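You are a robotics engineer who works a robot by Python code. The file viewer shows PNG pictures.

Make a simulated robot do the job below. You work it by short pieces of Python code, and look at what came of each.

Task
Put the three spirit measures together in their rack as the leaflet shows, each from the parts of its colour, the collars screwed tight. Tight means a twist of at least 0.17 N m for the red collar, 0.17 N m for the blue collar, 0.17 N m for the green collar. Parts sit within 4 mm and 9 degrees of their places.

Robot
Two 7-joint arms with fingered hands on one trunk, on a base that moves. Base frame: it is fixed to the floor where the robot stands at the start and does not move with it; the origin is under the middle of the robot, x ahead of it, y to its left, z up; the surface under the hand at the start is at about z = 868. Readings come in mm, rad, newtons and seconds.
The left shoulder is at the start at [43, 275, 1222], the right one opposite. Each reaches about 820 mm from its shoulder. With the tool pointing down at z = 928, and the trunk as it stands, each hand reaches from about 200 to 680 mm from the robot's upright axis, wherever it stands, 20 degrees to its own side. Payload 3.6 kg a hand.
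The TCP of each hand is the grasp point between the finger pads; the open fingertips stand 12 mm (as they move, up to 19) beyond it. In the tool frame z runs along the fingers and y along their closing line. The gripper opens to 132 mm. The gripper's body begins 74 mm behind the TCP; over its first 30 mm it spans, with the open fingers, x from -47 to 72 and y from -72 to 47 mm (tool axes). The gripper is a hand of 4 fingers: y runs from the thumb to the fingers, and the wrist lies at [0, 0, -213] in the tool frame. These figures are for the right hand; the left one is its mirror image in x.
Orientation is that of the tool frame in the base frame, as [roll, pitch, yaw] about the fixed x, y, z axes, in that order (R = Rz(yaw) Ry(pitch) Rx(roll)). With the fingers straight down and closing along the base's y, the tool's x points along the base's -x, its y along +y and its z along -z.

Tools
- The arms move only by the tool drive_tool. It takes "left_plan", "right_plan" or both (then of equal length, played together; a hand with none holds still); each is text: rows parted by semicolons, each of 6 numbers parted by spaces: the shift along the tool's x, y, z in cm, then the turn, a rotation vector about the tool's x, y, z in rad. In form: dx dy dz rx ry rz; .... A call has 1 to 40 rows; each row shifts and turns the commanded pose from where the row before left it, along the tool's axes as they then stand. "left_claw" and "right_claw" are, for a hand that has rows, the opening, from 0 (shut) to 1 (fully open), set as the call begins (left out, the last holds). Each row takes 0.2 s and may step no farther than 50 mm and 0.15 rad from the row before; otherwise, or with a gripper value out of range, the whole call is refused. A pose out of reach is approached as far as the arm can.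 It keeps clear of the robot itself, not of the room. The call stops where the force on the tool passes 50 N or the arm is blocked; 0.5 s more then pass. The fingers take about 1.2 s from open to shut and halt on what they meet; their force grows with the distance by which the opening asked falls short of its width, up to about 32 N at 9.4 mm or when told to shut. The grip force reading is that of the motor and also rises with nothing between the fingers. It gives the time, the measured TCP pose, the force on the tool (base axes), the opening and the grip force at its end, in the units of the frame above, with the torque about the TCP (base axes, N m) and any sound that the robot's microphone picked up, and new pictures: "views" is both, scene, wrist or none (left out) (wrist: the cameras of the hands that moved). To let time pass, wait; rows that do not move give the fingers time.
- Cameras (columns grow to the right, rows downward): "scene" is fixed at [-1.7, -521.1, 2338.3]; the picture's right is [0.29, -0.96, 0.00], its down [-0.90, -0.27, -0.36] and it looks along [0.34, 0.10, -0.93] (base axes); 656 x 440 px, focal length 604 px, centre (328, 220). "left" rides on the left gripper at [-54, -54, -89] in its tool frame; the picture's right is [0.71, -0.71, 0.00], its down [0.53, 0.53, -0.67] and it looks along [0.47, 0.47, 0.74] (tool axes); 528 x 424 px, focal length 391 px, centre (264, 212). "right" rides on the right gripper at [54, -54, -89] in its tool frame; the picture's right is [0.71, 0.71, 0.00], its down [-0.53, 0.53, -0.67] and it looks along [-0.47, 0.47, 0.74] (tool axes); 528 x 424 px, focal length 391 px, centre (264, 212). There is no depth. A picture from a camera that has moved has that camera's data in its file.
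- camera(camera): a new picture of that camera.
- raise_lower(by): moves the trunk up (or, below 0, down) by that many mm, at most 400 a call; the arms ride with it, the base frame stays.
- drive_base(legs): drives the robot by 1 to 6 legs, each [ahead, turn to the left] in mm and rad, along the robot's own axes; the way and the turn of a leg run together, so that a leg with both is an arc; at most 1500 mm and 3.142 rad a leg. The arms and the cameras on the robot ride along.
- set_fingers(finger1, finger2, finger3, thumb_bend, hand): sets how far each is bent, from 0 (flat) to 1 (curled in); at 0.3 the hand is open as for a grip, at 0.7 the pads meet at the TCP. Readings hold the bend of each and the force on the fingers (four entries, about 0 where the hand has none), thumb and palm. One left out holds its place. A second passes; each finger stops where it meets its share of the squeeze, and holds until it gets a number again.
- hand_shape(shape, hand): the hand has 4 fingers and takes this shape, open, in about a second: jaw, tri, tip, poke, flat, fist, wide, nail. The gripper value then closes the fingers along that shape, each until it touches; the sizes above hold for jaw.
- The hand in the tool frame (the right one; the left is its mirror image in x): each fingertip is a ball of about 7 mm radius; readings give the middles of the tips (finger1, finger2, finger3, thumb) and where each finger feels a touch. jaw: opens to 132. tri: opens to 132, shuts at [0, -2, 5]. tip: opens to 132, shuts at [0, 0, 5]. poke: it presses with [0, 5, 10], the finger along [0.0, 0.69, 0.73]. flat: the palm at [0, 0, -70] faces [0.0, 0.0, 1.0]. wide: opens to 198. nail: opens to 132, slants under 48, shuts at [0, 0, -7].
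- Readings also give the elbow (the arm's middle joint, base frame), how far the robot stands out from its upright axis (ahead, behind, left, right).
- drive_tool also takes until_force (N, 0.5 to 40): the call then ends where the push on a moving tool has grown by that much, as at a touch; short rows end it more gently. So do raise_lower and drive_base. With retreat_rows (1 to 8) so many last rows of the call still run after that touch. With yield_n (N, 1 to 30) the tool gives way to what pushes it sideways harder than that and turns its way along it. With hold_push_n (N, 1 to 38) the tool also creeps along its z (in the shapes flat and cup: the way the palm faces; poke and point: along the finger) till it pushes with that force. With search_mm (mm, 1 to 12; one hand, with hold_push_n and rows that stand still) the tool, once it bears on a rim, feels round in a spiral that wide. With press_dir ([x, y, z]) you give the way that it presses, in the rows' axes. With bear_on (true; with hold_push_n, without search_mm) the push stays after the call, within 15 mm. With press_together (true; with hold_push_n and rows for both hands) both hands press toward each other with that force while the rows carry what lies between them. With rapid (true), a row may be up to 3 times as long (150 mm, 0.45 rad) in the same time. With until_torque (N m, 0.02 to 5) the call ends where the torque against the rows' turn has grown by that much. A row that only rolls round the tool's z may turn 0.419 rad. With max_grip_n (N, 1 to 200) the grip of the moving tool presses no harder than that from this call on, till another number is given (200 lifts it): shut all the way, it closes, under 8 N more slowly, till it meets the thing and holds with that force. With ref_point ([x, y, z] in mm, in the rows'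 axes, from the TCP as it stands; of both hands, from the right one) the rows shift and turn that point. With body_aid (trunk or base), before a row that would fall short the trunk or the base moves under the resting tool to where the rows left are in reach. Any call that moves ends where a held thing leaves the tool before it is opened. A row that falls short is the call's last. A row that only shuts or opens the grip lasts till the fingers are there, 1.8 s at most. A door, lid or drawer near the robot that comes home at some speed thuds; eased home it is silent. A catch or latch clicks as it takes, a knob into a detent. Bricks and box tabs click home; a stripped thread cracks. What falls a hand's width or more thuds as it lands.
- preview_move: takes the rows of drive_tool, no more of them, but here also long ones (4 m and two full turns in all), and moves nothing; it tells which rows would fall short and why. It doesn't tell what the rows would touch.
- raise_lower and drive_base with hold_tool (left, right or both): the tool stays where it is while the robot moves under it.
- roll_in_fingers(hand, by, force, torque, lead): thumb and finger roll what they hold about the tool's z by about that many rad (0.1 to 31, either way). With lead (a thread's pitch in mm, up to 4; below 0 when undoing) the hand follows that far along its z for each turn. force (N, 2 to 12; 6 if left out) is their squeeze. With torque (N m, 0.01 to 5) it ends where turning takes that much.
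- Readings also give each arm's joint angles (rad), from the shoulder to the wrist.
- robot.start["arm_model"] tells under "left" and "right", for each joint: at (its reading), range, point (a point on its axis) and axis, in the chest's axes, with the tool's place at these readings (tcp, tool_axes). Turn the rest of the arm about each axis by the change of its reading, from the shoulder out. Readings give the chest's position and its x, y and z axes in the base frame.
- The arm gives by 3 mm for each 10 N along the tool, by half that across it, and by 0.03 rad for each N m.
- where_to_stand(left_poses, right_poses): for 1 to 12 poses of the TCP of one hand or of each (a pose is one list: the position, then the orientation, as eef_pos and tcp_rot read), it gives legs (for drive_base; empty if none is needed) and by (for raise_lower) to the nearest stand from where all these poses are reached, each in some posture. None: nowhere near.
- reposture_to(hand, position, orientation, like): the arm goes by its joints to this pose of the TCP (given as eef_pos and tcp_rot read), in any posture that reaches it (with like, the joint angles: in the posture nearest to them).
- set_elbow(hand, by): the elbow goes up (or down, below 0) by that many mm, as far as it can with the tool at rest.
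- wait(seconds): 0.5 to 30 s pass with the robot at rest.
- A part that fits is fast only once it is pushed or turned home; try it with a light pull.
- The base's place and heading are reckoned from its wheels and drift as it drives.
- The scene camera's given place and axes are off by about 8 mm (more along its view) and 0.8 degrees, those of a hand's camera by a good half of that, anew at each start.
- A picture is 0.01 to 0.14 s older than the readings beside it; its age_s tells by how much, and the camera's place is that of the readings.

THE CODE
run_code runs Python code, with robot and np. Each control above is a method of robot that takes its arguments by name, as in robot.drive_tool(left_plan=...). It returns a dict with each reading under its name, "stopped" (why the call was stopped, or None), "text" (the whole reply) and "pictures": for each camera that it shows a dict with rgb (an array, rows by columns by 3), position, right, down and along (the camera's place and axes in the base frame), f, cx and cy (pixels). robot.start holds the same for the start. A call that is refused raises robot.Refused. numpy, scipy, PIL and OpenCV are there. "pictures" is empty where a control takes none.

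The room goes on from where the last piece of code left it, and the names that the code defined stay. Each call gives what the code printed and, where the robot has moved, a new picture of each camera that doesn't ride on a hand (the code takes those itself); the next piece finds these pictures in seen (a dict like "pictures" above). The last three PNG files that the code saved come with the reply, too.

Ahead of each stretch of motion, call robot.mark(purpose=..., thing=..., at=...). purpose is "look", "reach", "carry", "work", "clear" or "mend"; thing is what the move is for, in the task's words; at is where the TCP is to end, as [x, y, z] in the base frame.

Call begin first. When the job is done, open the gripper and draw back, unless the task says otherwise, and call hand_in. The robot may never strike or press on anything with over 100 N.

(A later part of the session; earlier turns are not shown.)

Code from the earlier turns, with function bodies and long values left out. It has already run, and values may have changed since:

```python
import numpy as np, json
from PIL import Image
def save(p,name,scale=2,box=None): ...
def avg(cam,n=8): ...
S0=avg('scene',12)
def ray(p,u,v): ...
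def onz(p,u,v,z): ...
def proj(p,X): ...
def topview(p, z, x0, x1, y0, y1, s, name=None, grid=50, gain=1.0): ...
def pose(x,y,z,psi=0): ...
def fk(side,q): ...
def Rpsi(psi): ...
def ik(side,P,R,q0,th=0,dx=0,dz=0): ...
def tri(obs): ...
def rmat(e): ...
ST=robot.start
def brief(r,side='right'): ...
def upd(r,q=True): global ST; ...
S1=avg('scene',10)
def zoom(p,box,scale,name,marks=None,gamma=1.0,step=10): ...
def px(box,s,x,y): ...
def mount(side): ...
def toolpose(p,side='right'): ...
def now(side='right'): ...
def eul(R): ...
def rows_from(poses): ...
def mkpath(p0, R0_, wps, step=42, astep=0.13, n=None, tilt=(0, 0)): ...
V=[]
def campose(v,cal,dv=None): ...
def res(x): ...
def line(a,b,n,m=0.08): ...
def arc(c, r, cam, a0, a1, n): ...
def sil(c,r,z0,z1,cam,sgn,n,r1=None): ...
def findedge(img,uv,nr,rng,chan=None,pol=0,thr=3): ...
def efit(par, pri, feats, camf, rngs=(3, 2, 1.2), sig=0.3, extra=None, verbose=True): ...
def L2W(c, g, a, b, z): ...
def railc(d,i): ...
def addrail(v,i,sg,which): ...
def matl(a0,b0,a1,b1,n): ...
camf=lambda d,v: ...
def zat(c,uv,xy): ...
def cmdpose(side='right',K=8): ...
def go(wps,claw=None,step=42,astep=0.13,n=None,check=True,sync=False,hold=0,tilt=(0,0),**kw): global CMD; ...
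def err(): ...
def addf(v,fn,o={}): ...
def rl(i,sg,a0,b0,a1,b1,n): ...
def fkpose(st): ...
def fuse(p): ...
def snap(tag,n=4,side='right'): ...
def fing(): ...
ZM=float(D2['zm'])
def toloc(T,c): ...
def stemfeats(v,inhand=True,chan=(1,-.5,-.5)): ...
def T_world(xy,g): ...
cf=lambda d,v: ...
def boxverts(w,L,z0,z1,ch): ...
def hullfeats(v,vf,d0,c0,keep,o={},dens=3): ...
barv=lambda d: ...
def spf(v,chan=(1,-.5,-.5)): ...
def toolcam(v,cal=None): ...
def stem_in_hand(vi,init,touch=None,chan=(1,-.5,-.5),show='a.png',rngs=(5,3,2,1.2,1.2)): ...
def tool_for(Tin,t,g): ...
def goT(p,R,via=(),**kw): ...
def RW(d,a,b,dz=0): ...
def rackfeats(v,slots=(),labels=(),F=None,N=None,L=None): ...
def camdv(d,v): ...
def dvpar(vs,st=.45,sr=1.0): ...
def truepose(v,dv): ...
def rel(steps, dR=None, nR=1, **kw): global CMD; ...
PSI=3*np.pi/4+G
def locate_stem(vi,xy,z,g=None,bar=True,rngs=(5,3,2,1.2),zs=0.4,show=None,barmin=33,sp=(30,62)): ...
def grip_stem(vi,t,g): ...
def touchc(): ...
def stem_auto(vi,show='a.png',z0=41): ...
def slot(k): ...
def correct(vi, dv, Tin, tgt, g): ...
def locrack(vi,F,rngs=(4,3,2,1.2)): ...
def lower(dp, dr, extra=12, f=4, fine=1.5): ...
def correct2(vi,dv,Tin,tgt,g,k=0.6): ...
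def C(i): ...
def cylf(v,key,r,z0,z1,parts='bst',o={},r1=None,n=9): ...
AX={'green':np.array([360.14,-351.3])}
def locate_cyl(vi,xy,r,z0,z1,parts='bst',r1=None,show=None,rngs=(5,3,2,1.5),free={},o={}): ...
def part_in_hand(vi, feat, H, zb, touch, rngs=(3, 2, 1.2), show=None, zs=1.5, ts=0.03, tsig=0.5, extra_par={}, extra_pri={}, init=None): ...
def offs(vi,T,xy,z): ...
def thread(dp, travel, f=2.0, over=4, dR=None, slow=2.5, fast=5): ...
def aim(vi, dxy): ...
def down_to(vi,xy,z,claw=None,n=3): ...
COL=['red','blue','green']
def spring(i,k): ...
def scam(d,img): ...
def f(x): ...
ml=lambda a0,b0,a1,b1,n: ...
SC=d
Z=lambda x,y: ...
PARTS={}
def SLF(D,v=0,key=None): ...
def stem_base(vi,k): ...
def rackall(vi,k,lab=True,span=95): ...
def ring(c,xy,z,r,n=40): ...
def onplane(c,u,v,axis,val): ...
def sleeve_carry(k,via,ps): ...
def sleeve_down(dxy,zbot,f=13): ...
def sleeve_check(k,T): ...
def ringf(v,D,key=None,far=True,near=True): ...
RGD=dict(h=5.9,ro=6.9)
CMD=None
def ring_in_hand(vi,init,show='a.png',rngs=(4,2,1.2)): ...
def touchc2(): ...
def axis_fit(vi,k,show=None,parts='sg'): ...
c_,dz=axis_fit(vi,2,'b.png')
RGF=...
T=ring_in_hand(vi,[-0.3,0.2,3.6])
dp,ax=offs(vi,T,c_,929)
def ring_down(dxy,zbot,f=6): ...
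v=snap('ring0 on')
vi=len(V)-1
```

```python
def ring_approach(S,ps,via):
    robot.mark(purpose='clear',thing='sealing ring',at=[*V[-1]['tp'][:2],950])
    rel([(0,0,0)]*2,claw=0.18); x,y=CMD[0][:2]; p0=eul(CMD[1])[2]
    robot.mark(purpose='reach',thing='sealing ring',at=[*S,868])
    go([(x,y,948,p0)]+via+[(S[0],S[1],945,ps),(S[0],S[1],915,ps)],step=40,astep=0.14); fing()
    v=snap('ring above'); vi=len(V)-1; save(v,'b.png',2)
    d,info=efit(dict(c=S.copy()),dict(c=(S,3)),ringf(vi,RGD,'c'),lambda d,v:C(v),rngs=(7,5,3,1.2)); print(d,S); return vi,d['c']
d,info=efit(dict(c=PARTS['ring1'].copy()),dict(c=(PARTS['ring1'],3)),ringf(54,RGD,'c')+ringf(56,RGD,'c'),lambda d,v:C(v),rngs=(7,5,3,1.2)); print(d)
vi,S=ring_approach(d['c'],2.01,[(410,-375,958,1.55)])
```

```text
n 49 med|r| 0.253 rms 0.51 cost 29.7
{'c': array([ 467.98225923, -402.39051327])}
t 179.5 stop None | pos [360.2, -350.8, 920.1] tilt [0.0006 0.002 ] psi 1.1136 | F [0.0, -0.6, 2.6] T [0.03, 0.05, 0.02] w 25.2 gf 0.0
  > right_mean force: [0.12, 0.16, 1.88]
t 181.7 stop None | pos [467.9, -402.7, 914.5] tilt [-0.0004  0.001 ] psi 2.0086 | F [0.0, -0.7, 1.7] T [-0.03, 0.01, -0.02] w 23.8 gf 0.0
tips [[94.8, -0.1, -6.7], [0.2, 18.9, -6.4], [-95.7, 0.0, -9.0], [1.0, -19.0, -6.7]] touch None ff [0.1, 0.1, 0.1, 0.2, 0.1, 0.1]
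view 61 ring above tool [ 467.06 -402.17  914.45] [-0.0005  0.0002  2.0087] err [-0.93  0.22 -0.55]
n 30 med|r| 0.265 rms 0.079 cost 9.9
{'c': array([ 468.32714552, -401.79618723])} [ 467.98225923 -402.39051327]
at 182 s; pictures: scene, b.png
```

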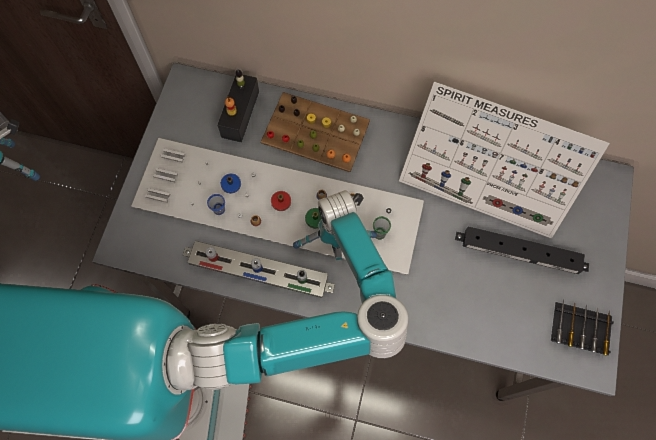

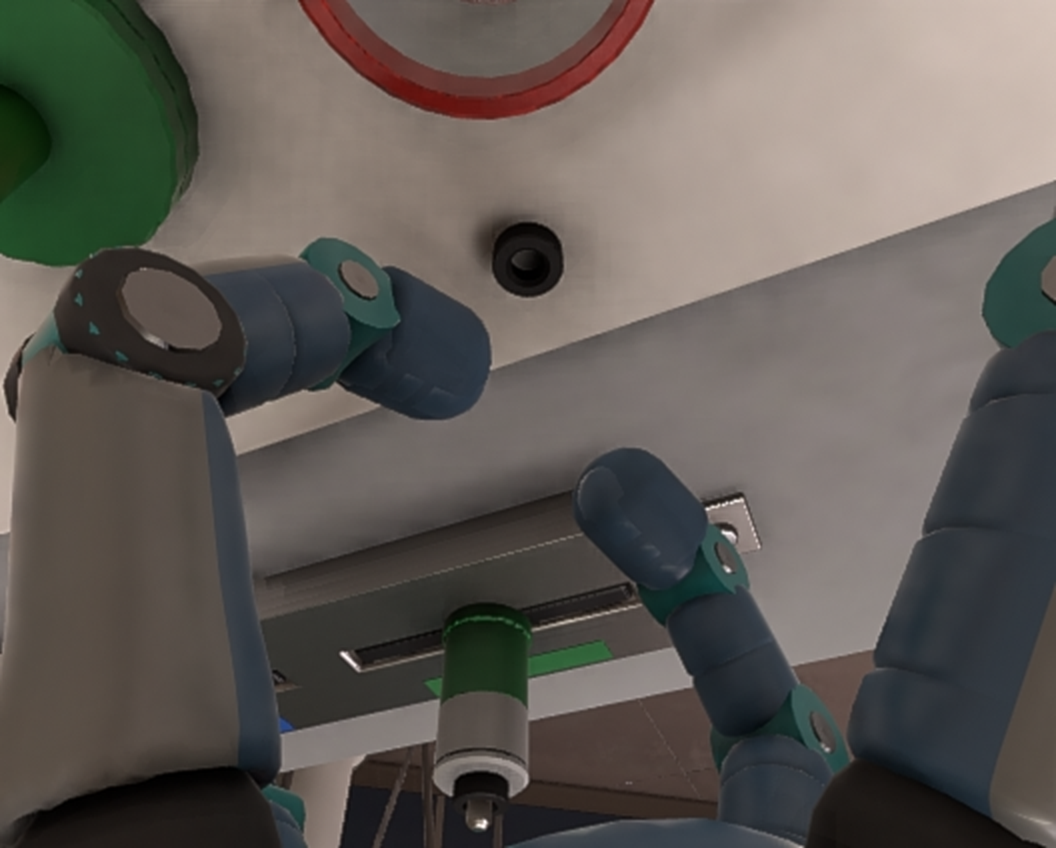

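```python
def ring_pick(vi,S,k):
    tp=V[vi]['tp']; dxy=S-tp[:2]+0.4*(tp-CMD[0])[:2]; h=CMD[0][2]-876
    rel([(dxy[0]*.6,dxy[1]*.6,-h*.3),(dxy[0]*.4,dxy[1]*.4,-h*.4),(0,0,-h*.3)])
    v=snap('nail pre'); vi=len(V)-1; assert np.linalg.norm(ST['right_ft_force'])<2.5 and ST.get('right_touch') is None
    d,info=efit(dict(c=S.copy()),dict(c=(S,3)),ringf(vi,RGD,'c'),lambda d,v:C(v),rngs=(5,3,2,1.2)); e=d['c']-v['tp'][:2]; print(d,'in tool',v['tR'].T@(np.r_[d['c'],868]-v['tp']))
    assert np.linalg.norm(e)<2.5
    if np.linalg.norm(e)<0.5: e*=0
    rel([(e[0],e[1],-2)]+[(0,0,-1.2)]*9,until_force=3); fing(); assert ST['stopped']
    rel([(0,0,0)]*6,claw=0.0,max_grip_n=5,hold_push_n=3); fing()
    robot.mark(purpose='carry',thing='sealing ring',at=[*AX[COL[k]],921])
    rel([(0,0,4),(0,0,8),(0,0,8),(0,0,8)]); fing()
    v=snap('ring lifted'); zoom(v,(190,130,350,290),4,'a.png',None,0.45)
ring_pick(vi,S,1)
```

```text
t 182.7 stop None | pos [470.4, -401.0, 876.4] tilt [-0.0016  0.001 ] psi 2.0086 | F [0.0, 0.6, 1.0] T [0.03, -0.01, 0.0] w 23.8 gf 0.1
view 62 nail pre tool [ 469.14 -401.2   876.65] [-0.0021  0.0001  2.0084] err [0.26 0.72 0.65]
n 30 med|r| 0.08 rms 0.24 cost 4.9
{'c': array([ 467.2892488 , -402.14380662])} in tool [0.0644516  2.09500342 8.64693822]
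t 185.1 stop stopped in row 9 (right hand): the force on the tool changed by as much as was asked; the commanded pose now lies on the row's line, as far along as the tool got | pos [468.6, -403.6, 868.0] tilt [-0.0016  0.002 ] psi 2.0086 | F [0.6, -0.2, 2.4] T [0.02, -0.01, -0.02] w 24.3 gf 0.1
  > stopped in row 9 (right hand): the force on the tool changed by as much as was asked; the commanded pose now lies on the row's line, as far along as the tool got
tips [[94.8, -0.1, -6.7], [0.9, 17.9, -6.7], [-95.7, 0.0, -9.0], [1.0, -19.0, -6.7]] touch [None, [-0.7, 17.8, -0.1], None, [0.0, -18.2, -0.3]] ff [0.1, 0.9, 0.0, 0.1, 1.1, 0.0]
t 186.8 stop None | pos [468.7, -403.5, 867.9] tilt [-0.0036  0.007 ] psi 2.0096 | F [-0.6, -1.6, 3.1] T [-0.16, -0.07, -0.03] w 10.5 gf 4.7
  > right_mean force: [0.05, -0.48, 2.36]
tips [[91.3, -0.1, -4.0], [0.0, 12.0, -8.1], [-86.8, 0.6, -1.6], [0.0, -10.6, -7.1]] touch [[91.0, 0.0, -0.2], [-1.1, 5.2, -4.9], None, [0.3, -7.4, -5.3]] ff [2.1, 3.6, 0.0, 0.0, 3.8, 0.0]
t 188.0 stop None | pos [468.0, -404.6, 893.9] tilt [-0.0026  0.002 ] psi 2.0096 | F [0.1, 0.0, 0.4] T [-0.02, 0.02, 0.0] w 10.3 gf 5.3
tips [[86.5, -0.2, -2.0], [-0.5, 11.3, -7.3], [-82.9, -0.1, 1.1], [0.0, -10.6, -7.1]] touch [None, [-1.0, 6.0, -5.3], None, [0.1, -7.1, -4.2]] ff [0.1, 2.9, 0.0, 0.1, 2.7, 0.0]
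view 63 ring lifted tool [ 467.47 -403.8   893.78] [-0.002   0.0024  2.0087] err [-0.14 -0.83 -0.05]
at 188 s; pictures: scene, a.png
```

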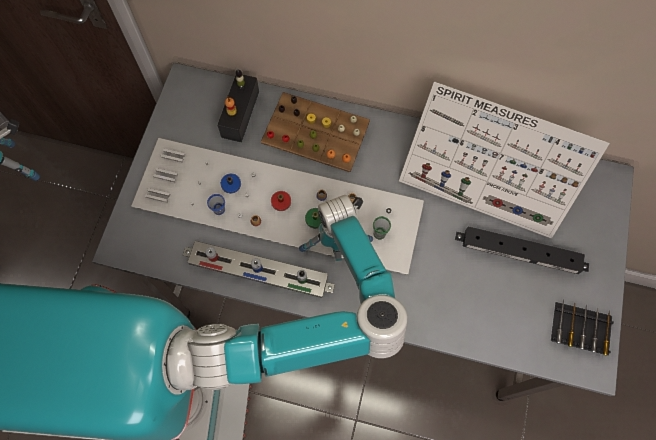

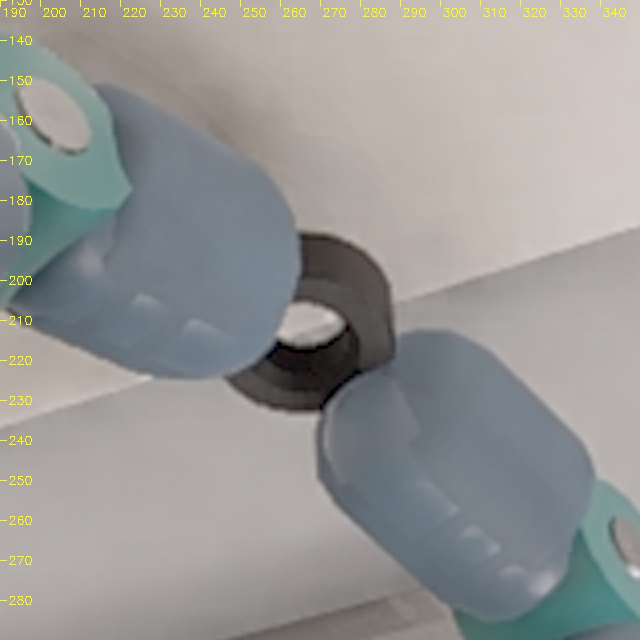

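```python
def ring_over(k,via,ps1=None):
    ps=eul(CMD[1])[2]; ps1=ps1 or ps; x,y=CMD[0][:2]; s1=AX[COL[k]]
    go([(x,y,940,ps)]+via+[(s1[0]+8,s1[1]-8,955,ps1),(s1[0]+.4,s1[1]-.2,945,ps1)],step=40); fing()
    v=snap('ring over'); vi=len(V)-1
    T=ring_in_hand(vi,[-0.6,0.5,3.8]); c_,dz=axis_fit(vi,k,'b.png')
    dp,ax=offs(vi,T,c_,929); print(dp); return vi,T,dp
vi,T,dp=ring_over(1,[(440,-365,960,2.01)])
```

```text
t 189.9 stop None | pos [354.3, -234.8, 945.8] tilt [ 0.0056 -0.002 ] psi 2.0086 | F [0.6, 0.5, 0.2] T [0.0, -0.02, 0.01] w 9.9 gf 5.0
tips [[86.5, -0.2, -2.0], [0.9, 10.9, -7.3], [-82.9, -0.1, 1.1], [0.0, -10.6, -7.1]] touch [None, [-1.5, 5.4, -3.5], None, [-0.2, -6.9, -1.9]] ff [0.0, 2.7, 0.0, 0.0, 2.8, 0.1]
view 64 ring over tool [ 353.66 -234.12  945.87] [ 0.0056 -0.0031  2.0079] err [-1.66  1.63  0.87]
n 30 med|r| 0.198 rms 0.358 cost 16.6
bottom [-0.58  0.72  4.54] [0.19 0.23 0.33] tilt [ 0.1464 -0.0429] [0.0145 0.0165] top [-0.33 -0.15 -1.39] touch [-0.6   0.15 -3.  ] {}
n 33 med|r| 0.645 rms 0.695 cost 35.8
axis [ 353.9 -234.4] dz -0.15 vs [ 354.92 -235.55] [0.16 0.07]
part bottom [ 352.73 -233.9   941.33] axis [0.1565 0.0226 0.9874] target [ 353.9 -234.4]
[  1.1641467   -0.50252745 -12.33102569]
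at 190 s; pictures: scene, a.png, b.png
```

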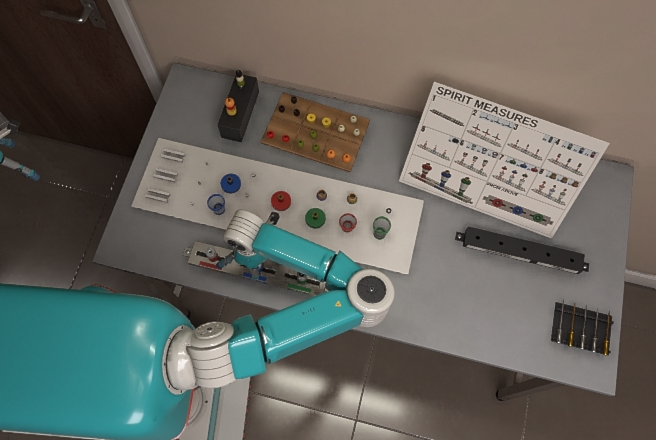

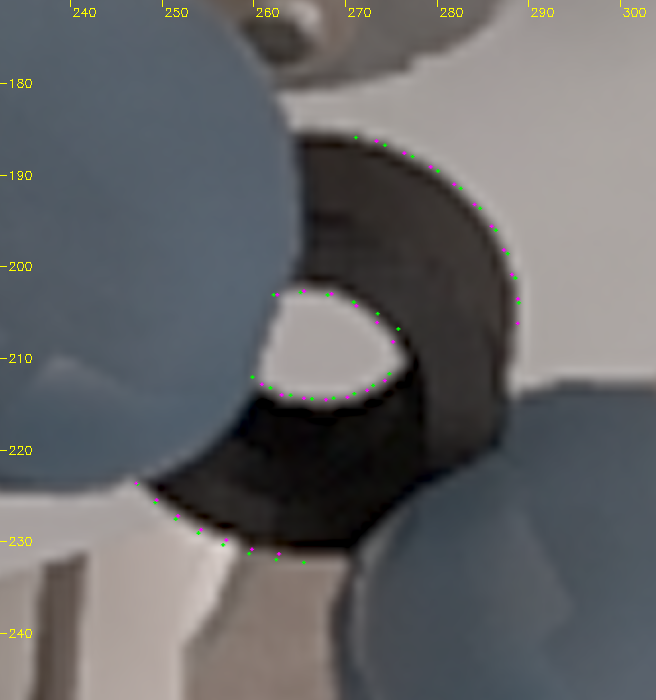

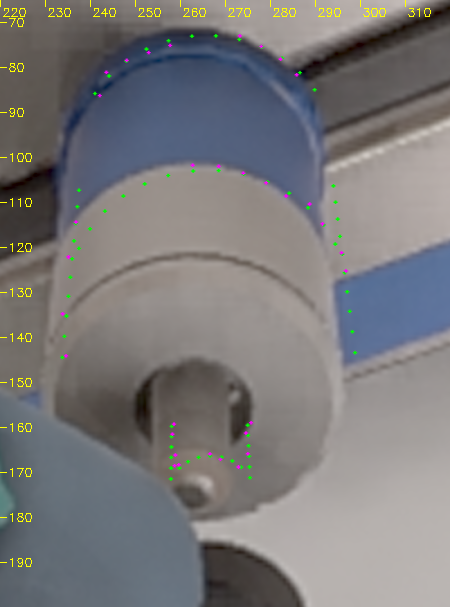

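```python
def axis_fit(vi,k,show=None,top=True):
    c0=C(vi); zs=877.4
    F=[(0,lambda d,c:arc([*d['c'],d['z']+zs+22],12.05,c,115,245,14),{}),(0,lambda d,c:arc([*d['c'],d['z']+873.6],12.77,c,125,235,12),{})]+[(0,lambda d,c,a=a:sil(d['c'],12.05,d['z']+zs+5,d['z']+zs+34,c,a,10),{}) for a in(1,-1)]
    if top: F+=[(0,lambda d,c,a=a:sil(d['c'],3.0,d['z']+919,d['z']+926,c,a,6),dict(thr=1.5)) for a in(1,-1)]+[(0,lambda d,c:arc([*d['c'],d['z']+927.15],3.0,c,130,230,7),dict(thr=1.0))]
    best=None; rt=c0['right'][:2]; al=c0['along'][:2]/np.linalg.norm(c0['along'][:2])
    for a in(-2.4,-1.2,0,1.2,2.4):
      for b in(-1.2,1.2):
        d,info=efit(dict(c=AX[COL[k]]+a*rt+b*al,z=0.),dict(c=(AX[COL[k]],2),z=(0,.5)),F,lambda d,v:c0,rngs=(3.5,2,1.2),verbose=False)
        sc=(np.abs(np.concatenate(info['r']))<0.6).sum()
        if best is None or sc>best[0]: best=(sc,d,info)
    sc,d,info=best; print('inliers',sc,'axis',d['c'].round(2),'dz',round(d['z'],2),'vs',AX[COL[k]].round(2))
    if show: zoom(V[vi],(220,65,320,200),4.5,show,info['marks'][0],0.5)
    return d['c'],d['z']
c_,dz=axis_fit(vi,1,'b.png'); dp,ax=offs(vi,T,c_,929); print(dp)
dv=locrack(vi,rackall(vi,1,False,60),rngs=(6,4,2,1.2)); del V[vi]['dv']
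```

```text
inliers 56 axis [ 355.19 -233.4 ] dz 0.4 vs [ 354.92 -235.55]
part bottom [ 352.73 -233.9   941.33] axis [0.1565 0.0226 0.9874] target [ 355.19 -233.4 ]
[  2.45924456   0.50047872 -12.33102569]
n 42 med|r| 0.21 rms 0.343 cost 22.5
dv [ 0.8  -1.52  1.74  0.41 -0.24  0.66]
at 190 s; pictures: b.png
```

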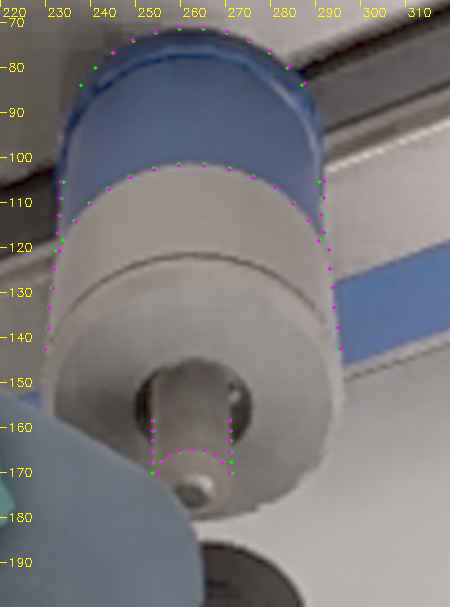

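```python
def ring_down(dxy,zbot,f=6,dR=None):
    h=zbot-932; st=[(dxy[0]*.6,dxy[1]*.6,-h*.5),(dxy[0]*.4,dxy[1]*.4,-h*.5)]+[(0,0,-2)]*6+[(0,0,-1.3)]*7
    return rel(st,until_force=f,dR=dR,nR=2)
robot.mark(purpose='work',thing='sealing ring',at=[*AX['blue'],921])
ring_down([1.5,0.3],941.5,dR=(0,-0.07,0)); fing()
v=snap('ring1 on'); vi=len(V)-1; zoom(v,(205,130,335,270),5,'a.png',None,0.5)
```

```text
t 193.3 stop stopped in row 14 (right hand): the force on the tool changed by as much as was asked; the commanded pose now lies on the row's line, as far along as the tool got | pos [355.0, -234.1, 921.0] tilt [-0.0666  0.028 ] psi 2.0086 | F [-0.3, -0.5, 2.1] T [0.0, -0.01, -0.01] w 11.0 gf 4.9
  > stopped in row 14 (right hand): the force on the tool changed by as much as was asked; the commanded pose now lies on the row's line, as far along as the tool got
tips [[86.5, -0.2, -2.0], [0.9, 10.9, -7.3], [-82.9, -0.1, 1.1], [0.4, -10.4, -8.3]] touch [None, [-0.3, 6.0, -6.3], None, [-0.5, -7.4, -4.6]] ff [0.0, 3.9, 0.0, 0.0, 4.5, 0.1]
view 65 ring1 on tool [ 355.36 -233.83  920.67] [-0.0664  0.0281  2.0074] err None
at 193 s; pictures: scene, a.png
```

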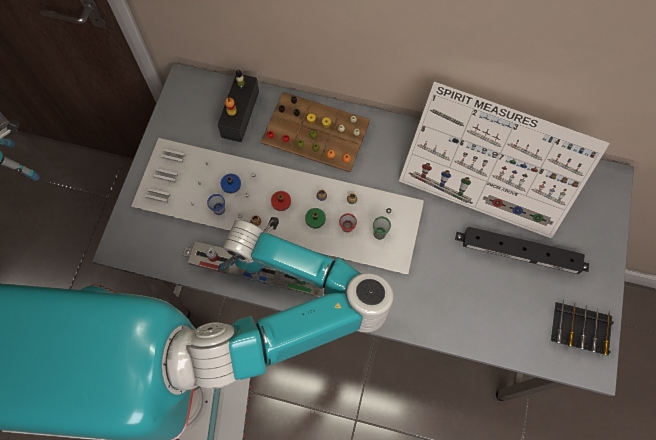

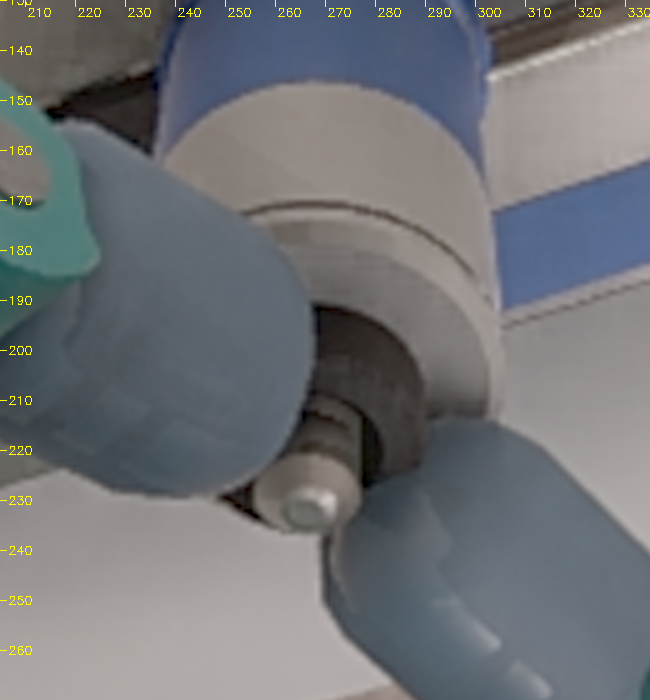

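```python
vi,S=ring_approach(PARTS['ring2']+[-1,1.5],0.70,[(385,-268,965,1.85),(560,-465,968,0.85)]); print(ST['right_joint angles'])
```

```text
t 195.0 stop None | pos [355.3, -233.9, 921.2] tilt [-0.0646  0.028 ] psi 2.0086 | F [0.1, 0.0, 3.0] T [0.01, 0.04, -0.01] w 25.4 gf 0.0
  > right_mean force: [0.12, 0.01, 2.24]
t 198.2 stop None | pos [603.9, -510.4, 916.1] tilt [-0.0006  0.002 ] psi 0.6986 | F [0.4, -0.1, 0.0] T [0.0, 0.02, 0.04] w 24.3 gf 0.0
tips [[96.4, 0.8, -9.0], [-0.5, 18.8, -6.9], [-96.4, -0.5, -10.0], [0.3, -17.7, -6.3]] touch None ff [0.0, 0.0, 0.0, 0.0, 0.1, 0.0]
view 66 ring above tool [ 603.61 -509.52  915.89] [0.0005 0.0012 0.6979] err [0.95 0.43 0.89]
n 30 med|r| 0.092 rms 0.114 cost 2.3
{'c': array([ 603.6972317 , -508.89727739])} [ 602.65754042 -509.95112816]
[0.845, 1.22, -0.789, 0.93, -1.702, 1.484, 0.927]
at 198 s; pictures: scene, b.png
```

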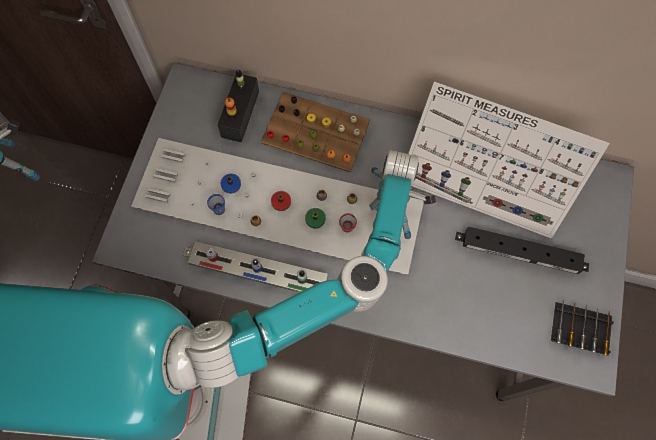

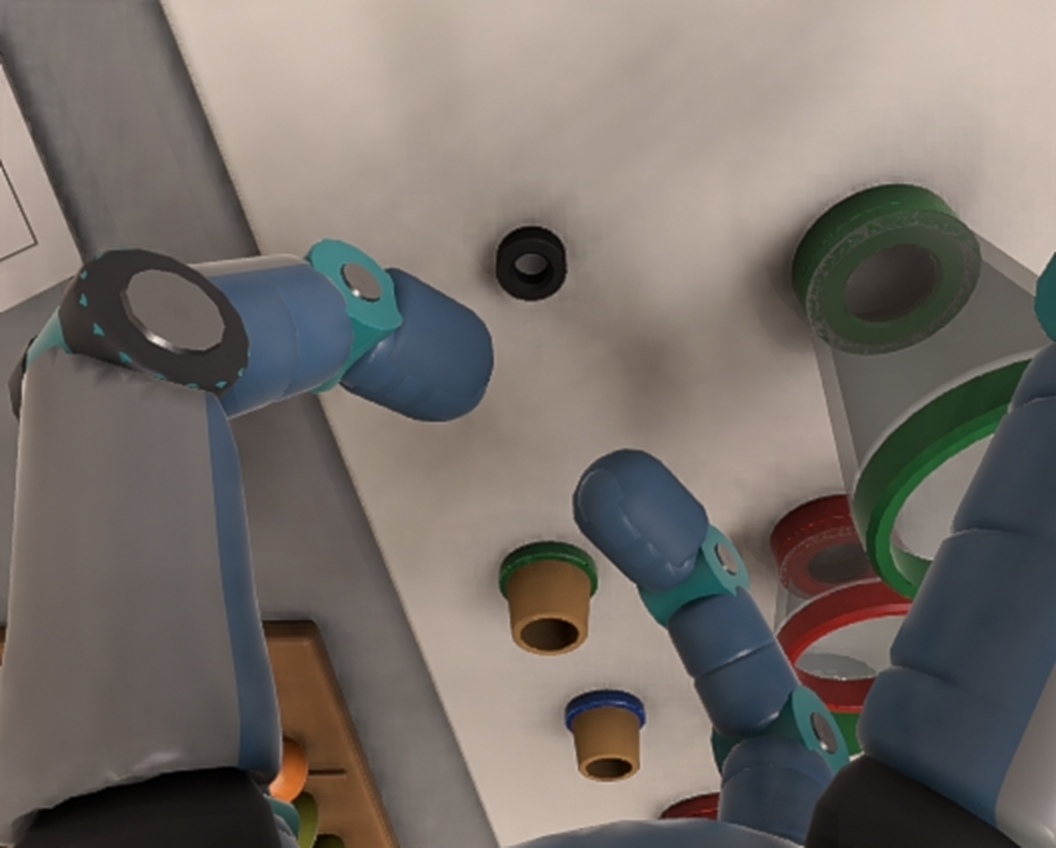

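```python
def glassf(v,key,hk,parts='bt',ch=None):
    o={} if ch is None else dict(chan=ch); F=[]
    if 'b' in parts: F.append((v,lambda d,c:arc([*d[key],ZM+.4],d['rb'],c,100,260,15),o))
    if 't' in parts: F.append((v,lambda d,c:arc([*d[key],ZM+d[hk]],d['rt'],c,-90,90,19),o))
    if 'n' in parts: F.append((v,lambda d,c:arc([*d[key],ZM+d[hk]-d['hr']],d['rt'],c,105,255,15),o))
    return F
for v_,uv in((44,(527/2,678/2)),(47,(530/2,667/2))): print(zat(C(v_),uv,PARTS['glass green']))
print(tri([(C(44),527/2,678/2),(C(47),530/2,667/2)]))
X,_=tri([(C(44),527/2,678/2),(C(47),530/2,667/2)])
par=dict(g=X[:2],hg=X[2]-ZM,rb=15.,rt=23.,hr=8.); GC=[-.5,1,-.5]
d,info=efit(par,dict(g=(X[:2],3),hg=(par['hg'],3),rb=(15,2),rt=(23,2),hr=(8,3)),glassf(44,'g','hg','btn',GC)+glassf(47,'g','hg','btn',GC)+glassf(66,'g','hg','b',GC),lambda d,v:C(v),rngs=(6,4,2,1.2)); print(d); GL=d
Image.fromarray(np.hstack([zoom(V[44],(205,205,325,370),4,None,info['marks'][44],0.7),zoom(V[47],(205,205,325,370),4,None,info['marks'][47],0.7)])).save('a.png')
cS=scam(SC,S0); zoom(S1,(40,95,140,215),6,'b.png',None,0.8)
```

```text
933.1975767540237
933.743896516553
(array([ 535.65026202, -504.80261066,  933.76443963]), [array([-0.1,  0.2]), array([-0. , -0.2])])
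n 99 med|r| 0.422 rms 0.572 cost 79.1
{'g': array([ 535.72252708, -504.37411846]), 'hg': np.float64(70.0479220278493), 'rb': np.float64(13.665748897958636), 'rt': np.float64(21.885192195258284), 'hr': np.float64(6.535176627235877)}
at 198 s; pictures: a.png, b.png
```

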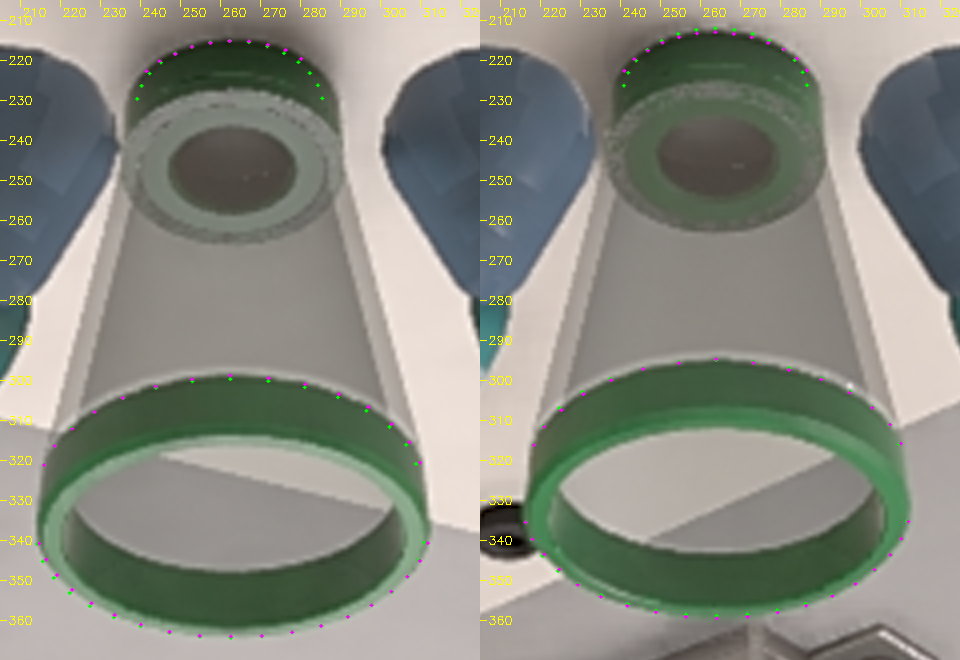

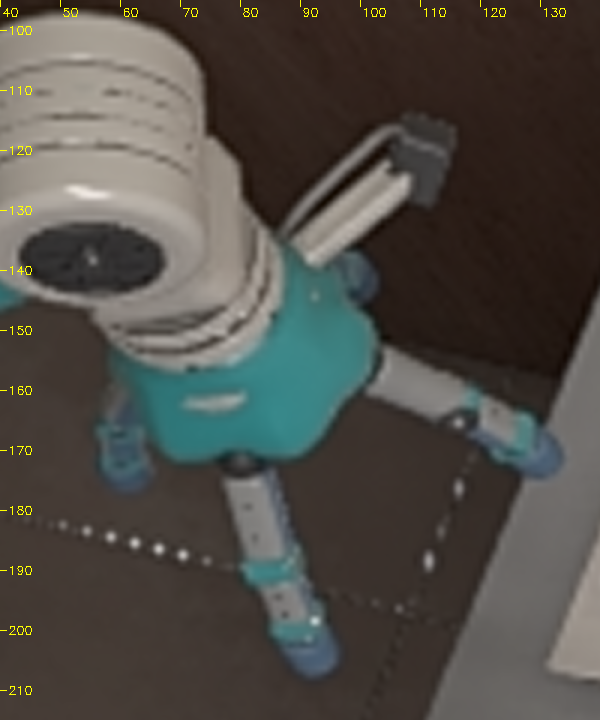

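```python
def ring_pick(vi,S,k):
    tp=V[vi]['tp']; dxy=S-tp[:2]+0.4*(tp-CMD[0])[:2]; h=CMD[0][2]-876
    rel([(dxy[0]*.6,dxy[1]*.6,-h*.3),(dxy[0]*.4,dxy[1]*.4,-h*.4),(0,0,-h*.3)])
    v=snap('nail pre'); vi=len(V)-1; assert np.linalg.norm(ST['right_ft_force'])<2.5 and ST.get('right_touch') is None
    d,info=efit(dict(c=S.copy()),dict(c=(S,3)),ringf(vi,RGD,'c'),lambda d,v:C(v),rngs=(5,3,2,1.2)); e=d['c']-v['tp'][:2]; print(d,'in tool',v['tR'].T@(np.r_[d['c'],868]-v['tp']))
    assert np.linalg.norm(e)<2.5
    e*=0 if np.linalg.norm(e)<0.5 else 0.75
    rel([(e[0],e[1],-2)]+[(0,0,-1.2)]*9,until_force=3); fing(); assert ST['stopped']
    rel([(0,0,0)]*6,claw=0.0,max_grip_n=5,hold_push_n=6); fing()
    robot.mark(purpose='carry',thing='sealing ring',at=[*AX[COL[k]],921])
    rel([(0,0,4),(0,0,8),(0,0,8),(0,0,8)]); fing()
    v=snap('ring lifted'); return ring_in_hand(len(V)-1,[-0.3,0.5,3.3])
T=ring_pick(vi,S,0)
```

```text
t 199.2 stop None | pos [603.6, -507.6, 875.6] tilt [-0.0006  0.002 ] psi 0.6986 | F [-0.4, 0.6, 0.8] T [0.0, 0.01, -0.03] w 24.3 gf 0.0
view 67 nail pre tool [ 603.19 -507.63  875.63] [0.0004 0.0021 0.6967] err [ 0.06  1.52 -0.37]
n 28 med|r| 0.065 rms 0.104 cost 2.1
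{'c': array([ 603.30957134, -508.39458367])} in tool [ 0.3799181  -0.66260688  7.6314507 ]
t 201.6 stop stopped in row 10 (right hand): the force on the tool changed by as much as was asked; the commanded pose now lies on the row's line, as far along as the tool got | pos [604.5, -509.4, 867.8] tilt [-0.0006  0.002 ] psi 0.6986 | F [-0.2, 0.9, 3.2] T [-0.01, -0.03, 0.0] w 24.4 gf 0.0
  > stopped in row 10 (right hand): the force on the tool changed by as much as was asked; the commanded pose now lies on the row's line, as far along as the tool got
tips [[96.4, 0.8, -9.0], [-0.2, 17.7, -6.3], [-96.4, -0.5, -10.0], [0.3, -18.7, -7.3]] touch [None, [-0.2, 18.0, -1.1], None, [0.4, -19.2, -0.3]] ff [0.0, 1.4, 0.0, 0.1, 1.0, 0.1]
t 203.4 stop None | pos [604.3, -510.8, 866.7] tilt [-0.0006  0.005 ] psi 0.6956 | F [-2.0, 1.0, 7.3] T [-0.11, 0.14, -0.02] w 11.0 gf 5.1
  > right_mean force: [-0.32, 0.29, 5.37]
tips [[91.7, 0.0, -5.2], [-0.3, 10.9, -8.4], [-82.7, 0.3, 0.3], [0.4, -11.4, -8.6]] touch [[92.1, -0.6, -1.2], [0.5, 6.9, -4.2], [-83.2, 0.3, 6.3], [0.3, -8.2, -6.4]] ff [2.1, 6.9, 0.4, 0.0, 5.4, 0.1]
t 204.6 stop None | pos [603.8, -509.0, 891.3] tilt [-0.0006  0.001 ] psi 0.6956 | F [-0.6, -0.6, 0.3] T [0.02, 0.03, -0.03] w 9.8 gf 4.8
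tips [[79.7, 0.2, 2.2], [0.3, 10.8, -8.0], [-79.1, -0.5, 3.0], [-0.2, -11.1, -7.3]] touch [None, [0.8, 6.4, -4.2], None, [-0.7, -7.3, -5.3]] ff [0.0, 3.3, 0.0, 0.0, 3.2, 0.1]
view 68 ring lifted tool [ 604.13 -508.63  891.44] [-0.0003  0.0008  0.6959] err [ 0.52  1.41 -0.15]
n 32 med|r| 0.124 rms 0.246 cost 9.2
bottom [-0.37  0.61  3.86] [0.2  0.21 0.3 ] tilt [0.0722 0.0164] [0.0146 0.0116] top [-0.47  0.17 -2.13] touch [-0.3  -0.15 -3.  ] {}
at 205 s; pictures: scene, a.png
```

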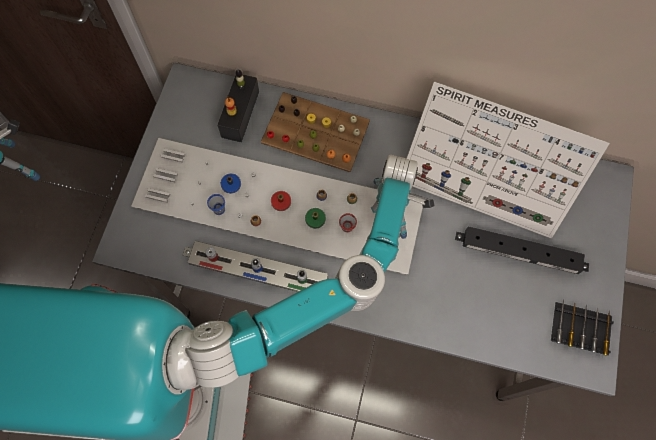

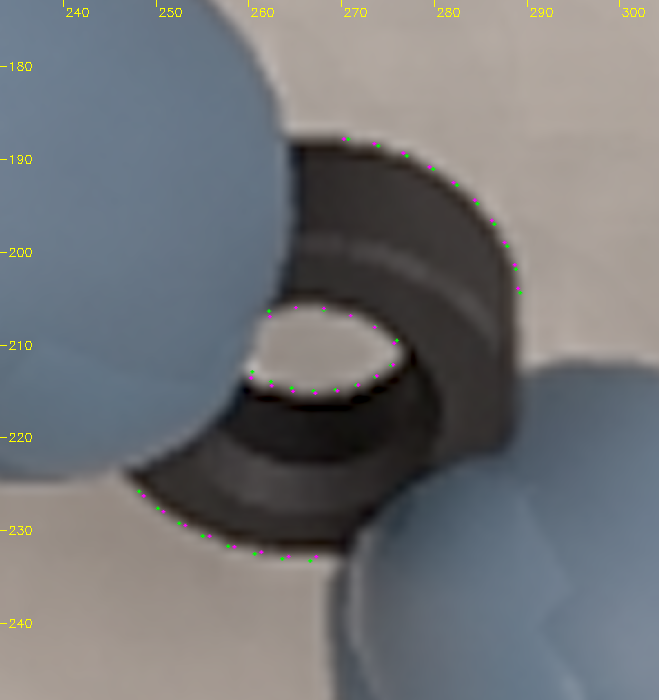

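```python
ps=eul(CMD[1])[2]; x,y=CMD[0][:2]; s1=AX['red']
go([(x,y,950,ps),(592,-440,962,ps),(480,-260,962,ps),(s1[0]+12,s1[1]-14,956,ps),(s1[0]+.4,s1[1]-.2,945,ps)],step=46); fing()
v=snap('ring over'); vi=len(V)-1
T=ring_in_hand(vi,[-0.4,0.5,4.1]); c_,dz=axis_fit(vi,0,'b.png')
dp,ax=offs(vi,T,c_,929); print(dp)
```

```text
t 207.7 stop None | pos [349.1, -123.5, 943.5] tilt [-0.0006  0.003 ] psi 0.6956 | F [0.8, -0.2, 0.5] T [-0.03, 0.01, 0.01] w 9.7 gf 4.9
tips [[79.3, 0.0, 2.5], [0.2, 10.2, -6.3], [-79.1, -0.5, 3.0], [-0.2, -11.1, -7.3]] touch [None, [1.1, 5.2, -3.2], None, [-1.1, -7.0, -2.6]] ff [0.0, 3.2, 0.0, 0.0, 3.2, 0.0]
view 69 ring over tool [ 349.54 -122.13  943.19] [-0.0008  0.0011  0.6962] err [-0.41 -1.36 -1.81]
n 31 med|r| 0.184 rms 0.317 cost 13.6
bottom [-0.65  0.45  4.28] [0.2  0.21 0.31] tilt [ 0.1262 -0.0029] [0.018  0.0141] top [-0.63 -0.31 -1.67] touch [-0.4  -0.45 -3.  ] {}
inliers 42 axis [ 350.98 -119.16] dz 0.05 vs [ 349.55 -120.58]
part bottom [ 349.74 -121.38  938.91] axis [ 0.0789 -0.0971  0.9921] target [ 350.98 -119.16]
[ 1.23724431  2.22107476 -9.90690957]
at 208 s; pictures: scene, a.png, b.png
```

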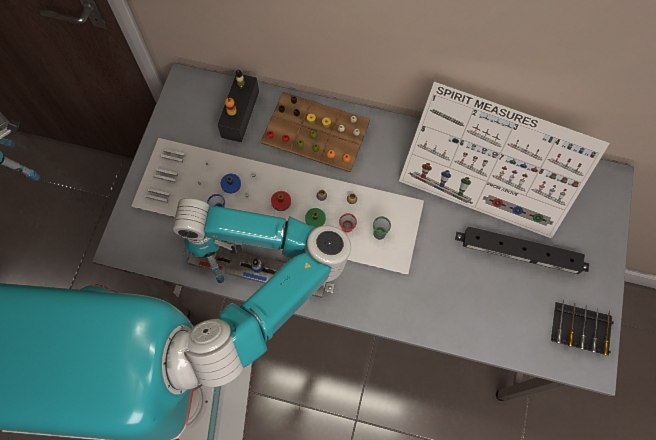

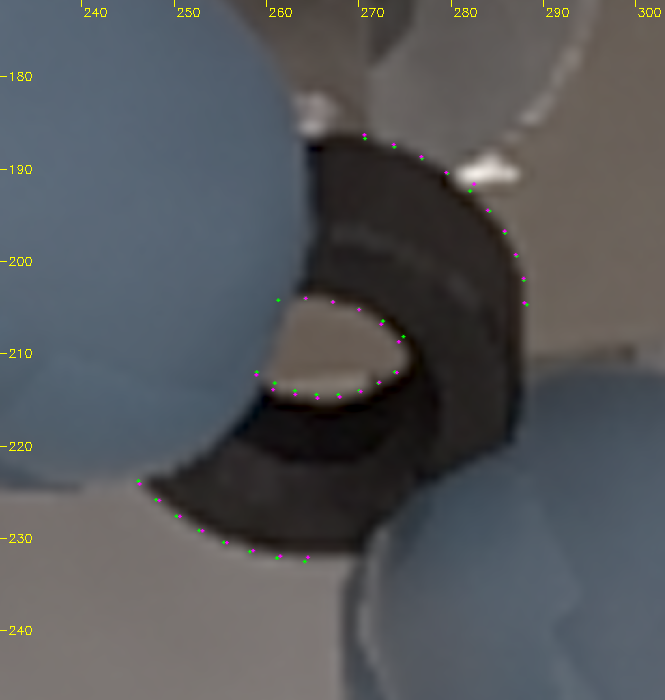

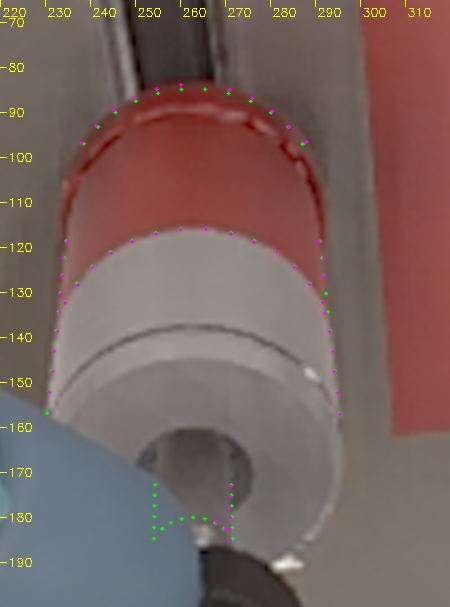

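```python
robot.mark(purpose='work',thing='sealing ring',at=[*AX['red'],921])
ring_down([0.6,1.4],939.5,dR=(-0.05,-0.04,0)); fing()
v=snap('ring2 on'); vi=len(V)-1; zoom(v,(205,130,335,270),5,'a.png',None,0.5)
```

```text
t 211.1 stop stopped in row 15 (right hand): the force on the tool changed by as much as was asked; the commanded pose now lies on the row's line, as far along as the tool got | pos [351.3, -120.0, 921.9] tilt [-0.0606  0.    ] psi 0.7036 | F [0.9, 0.5, 3.8] T [0.02, -0.03, 0.04] w 10.2 gf 5.0
  > stopped in row 15 (right hand): the force on the tool changed by as much as was asked; the commanded pose now lies on the row's line, as far along as the tool got
tips [[79.3, 0.0, 2.5], [0.2, 10.2, -6.3], [-79.1, -0.5, 3.0], [-0.1, -11.4, -8.6]] touch [None, [0.9, 5.6, -3.5], None, [-1.1, -7.0, -3.7]] ff [0.1, 4.3, 0.0, 0.1, 5.4, 0.1]
view 70 ring2 on tool [ 350.88 -119.96  922.03] [-0.0603  0.0006  0.7031] err None
at 211 s; pictures: scene, a.png
```

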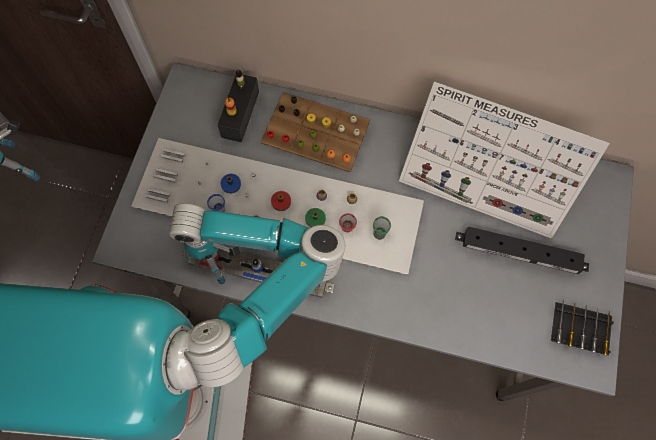

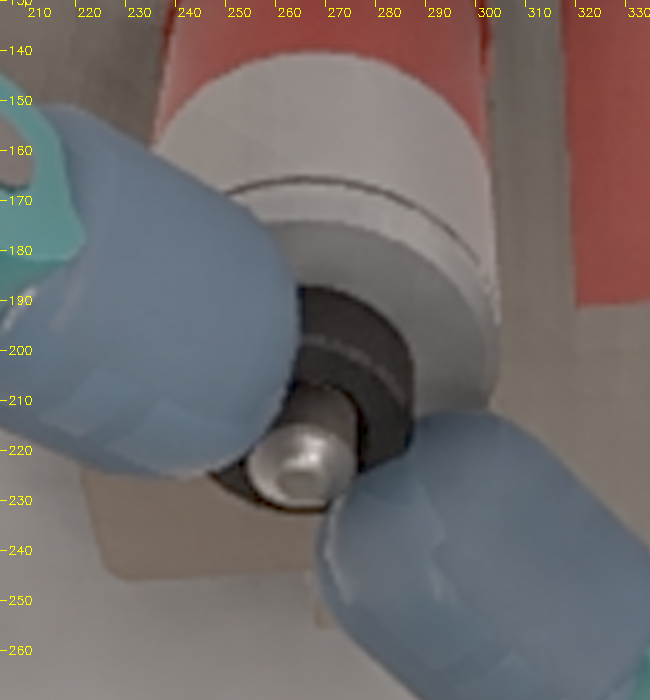

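```python
robot.mark(purpose='clear',thing='sealing ring',at=[351,-120,960])
rel([(0,0,0)]*2,claw=0.18); x,y=CMD[0][:2]
go([(x,y,945,0.72),(x+6,y+2,965,0.95)],step=30)
v=snap('red ring placed'); zoom(v,(200,40,330,190),4,'c.png',None,0.6)
S=PARTS['glass blue']+[-0.7,0]
robot.mark(purpose='reach',thing='blue glass',at=[*S,920])
r=upd(robot.hand_shape(shape='jaw',hand='right'))
go([(420,-100,972,1.7),(S[0]+.4,S[1]-.4,958,PSI)],claw=0.52,astep=0.14); fing()
v=snap('blue glass above'); vi=len(V)-1; save(v,'b.png',2)
```

```text
t 212.8 stop None | pos [350.7, -120.0, 921.4] tilt [-0.0606  0.    ] psi 0.7036 | F [0.2, 0.7, -0.1] T [0.0, 0.01, 0.03] w 23.0 gf 0.1
  > right_mean force: [-0.05, 0.03, 0.95]
t 214.0 stop None | pos [356.3, -119.4, 965.6] tilt [-0.0046  0.    ] psi 0.9506 | F [-0.1, -0.2, 1.0] T [0.03, -0.01, 0.0] w 23.0 gf 0.1
view 71 red ring placed tool [ 356.39 -118.09  965.39] [-0.0034 -0.      0.9501] err [ 0.08 -0.26  0.39]
t 214.9 stop None | pos [356.1, -119.3, 965.4] tilt [-0.0046 -0.002 ] psi 0.9476 | F [-1.0, 0.4, 0.3] T [0.04, 0.0, -0.01] w 128.7 gf 0.1
t 217.8 stop None | pos [479.3, -85.5, 957.3] tilt [0.0016 0.001 ] psi 2.4036 | F [0.9, -0.1, -0.4] T [-0.02, -0.03, 0.01] w 68.4 gf 0.1
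tips [[41.0, -0.3, 5.6], [-1.0, 40.9, 5.3], [-40.5, -0.2, 4.9], [-0.1, -42.0, 5.1]] touch None ff [0.0, 0.0, 0.0, 0.0, 0.0, 0.0]
view 72 blue glass above tool [479.29 -85.38 957.96] [0.0019 0.0004 2.4029] err [ 1.43  0.33 -0.04]
at 218 s; pictures: scene, c.png, b.png
```

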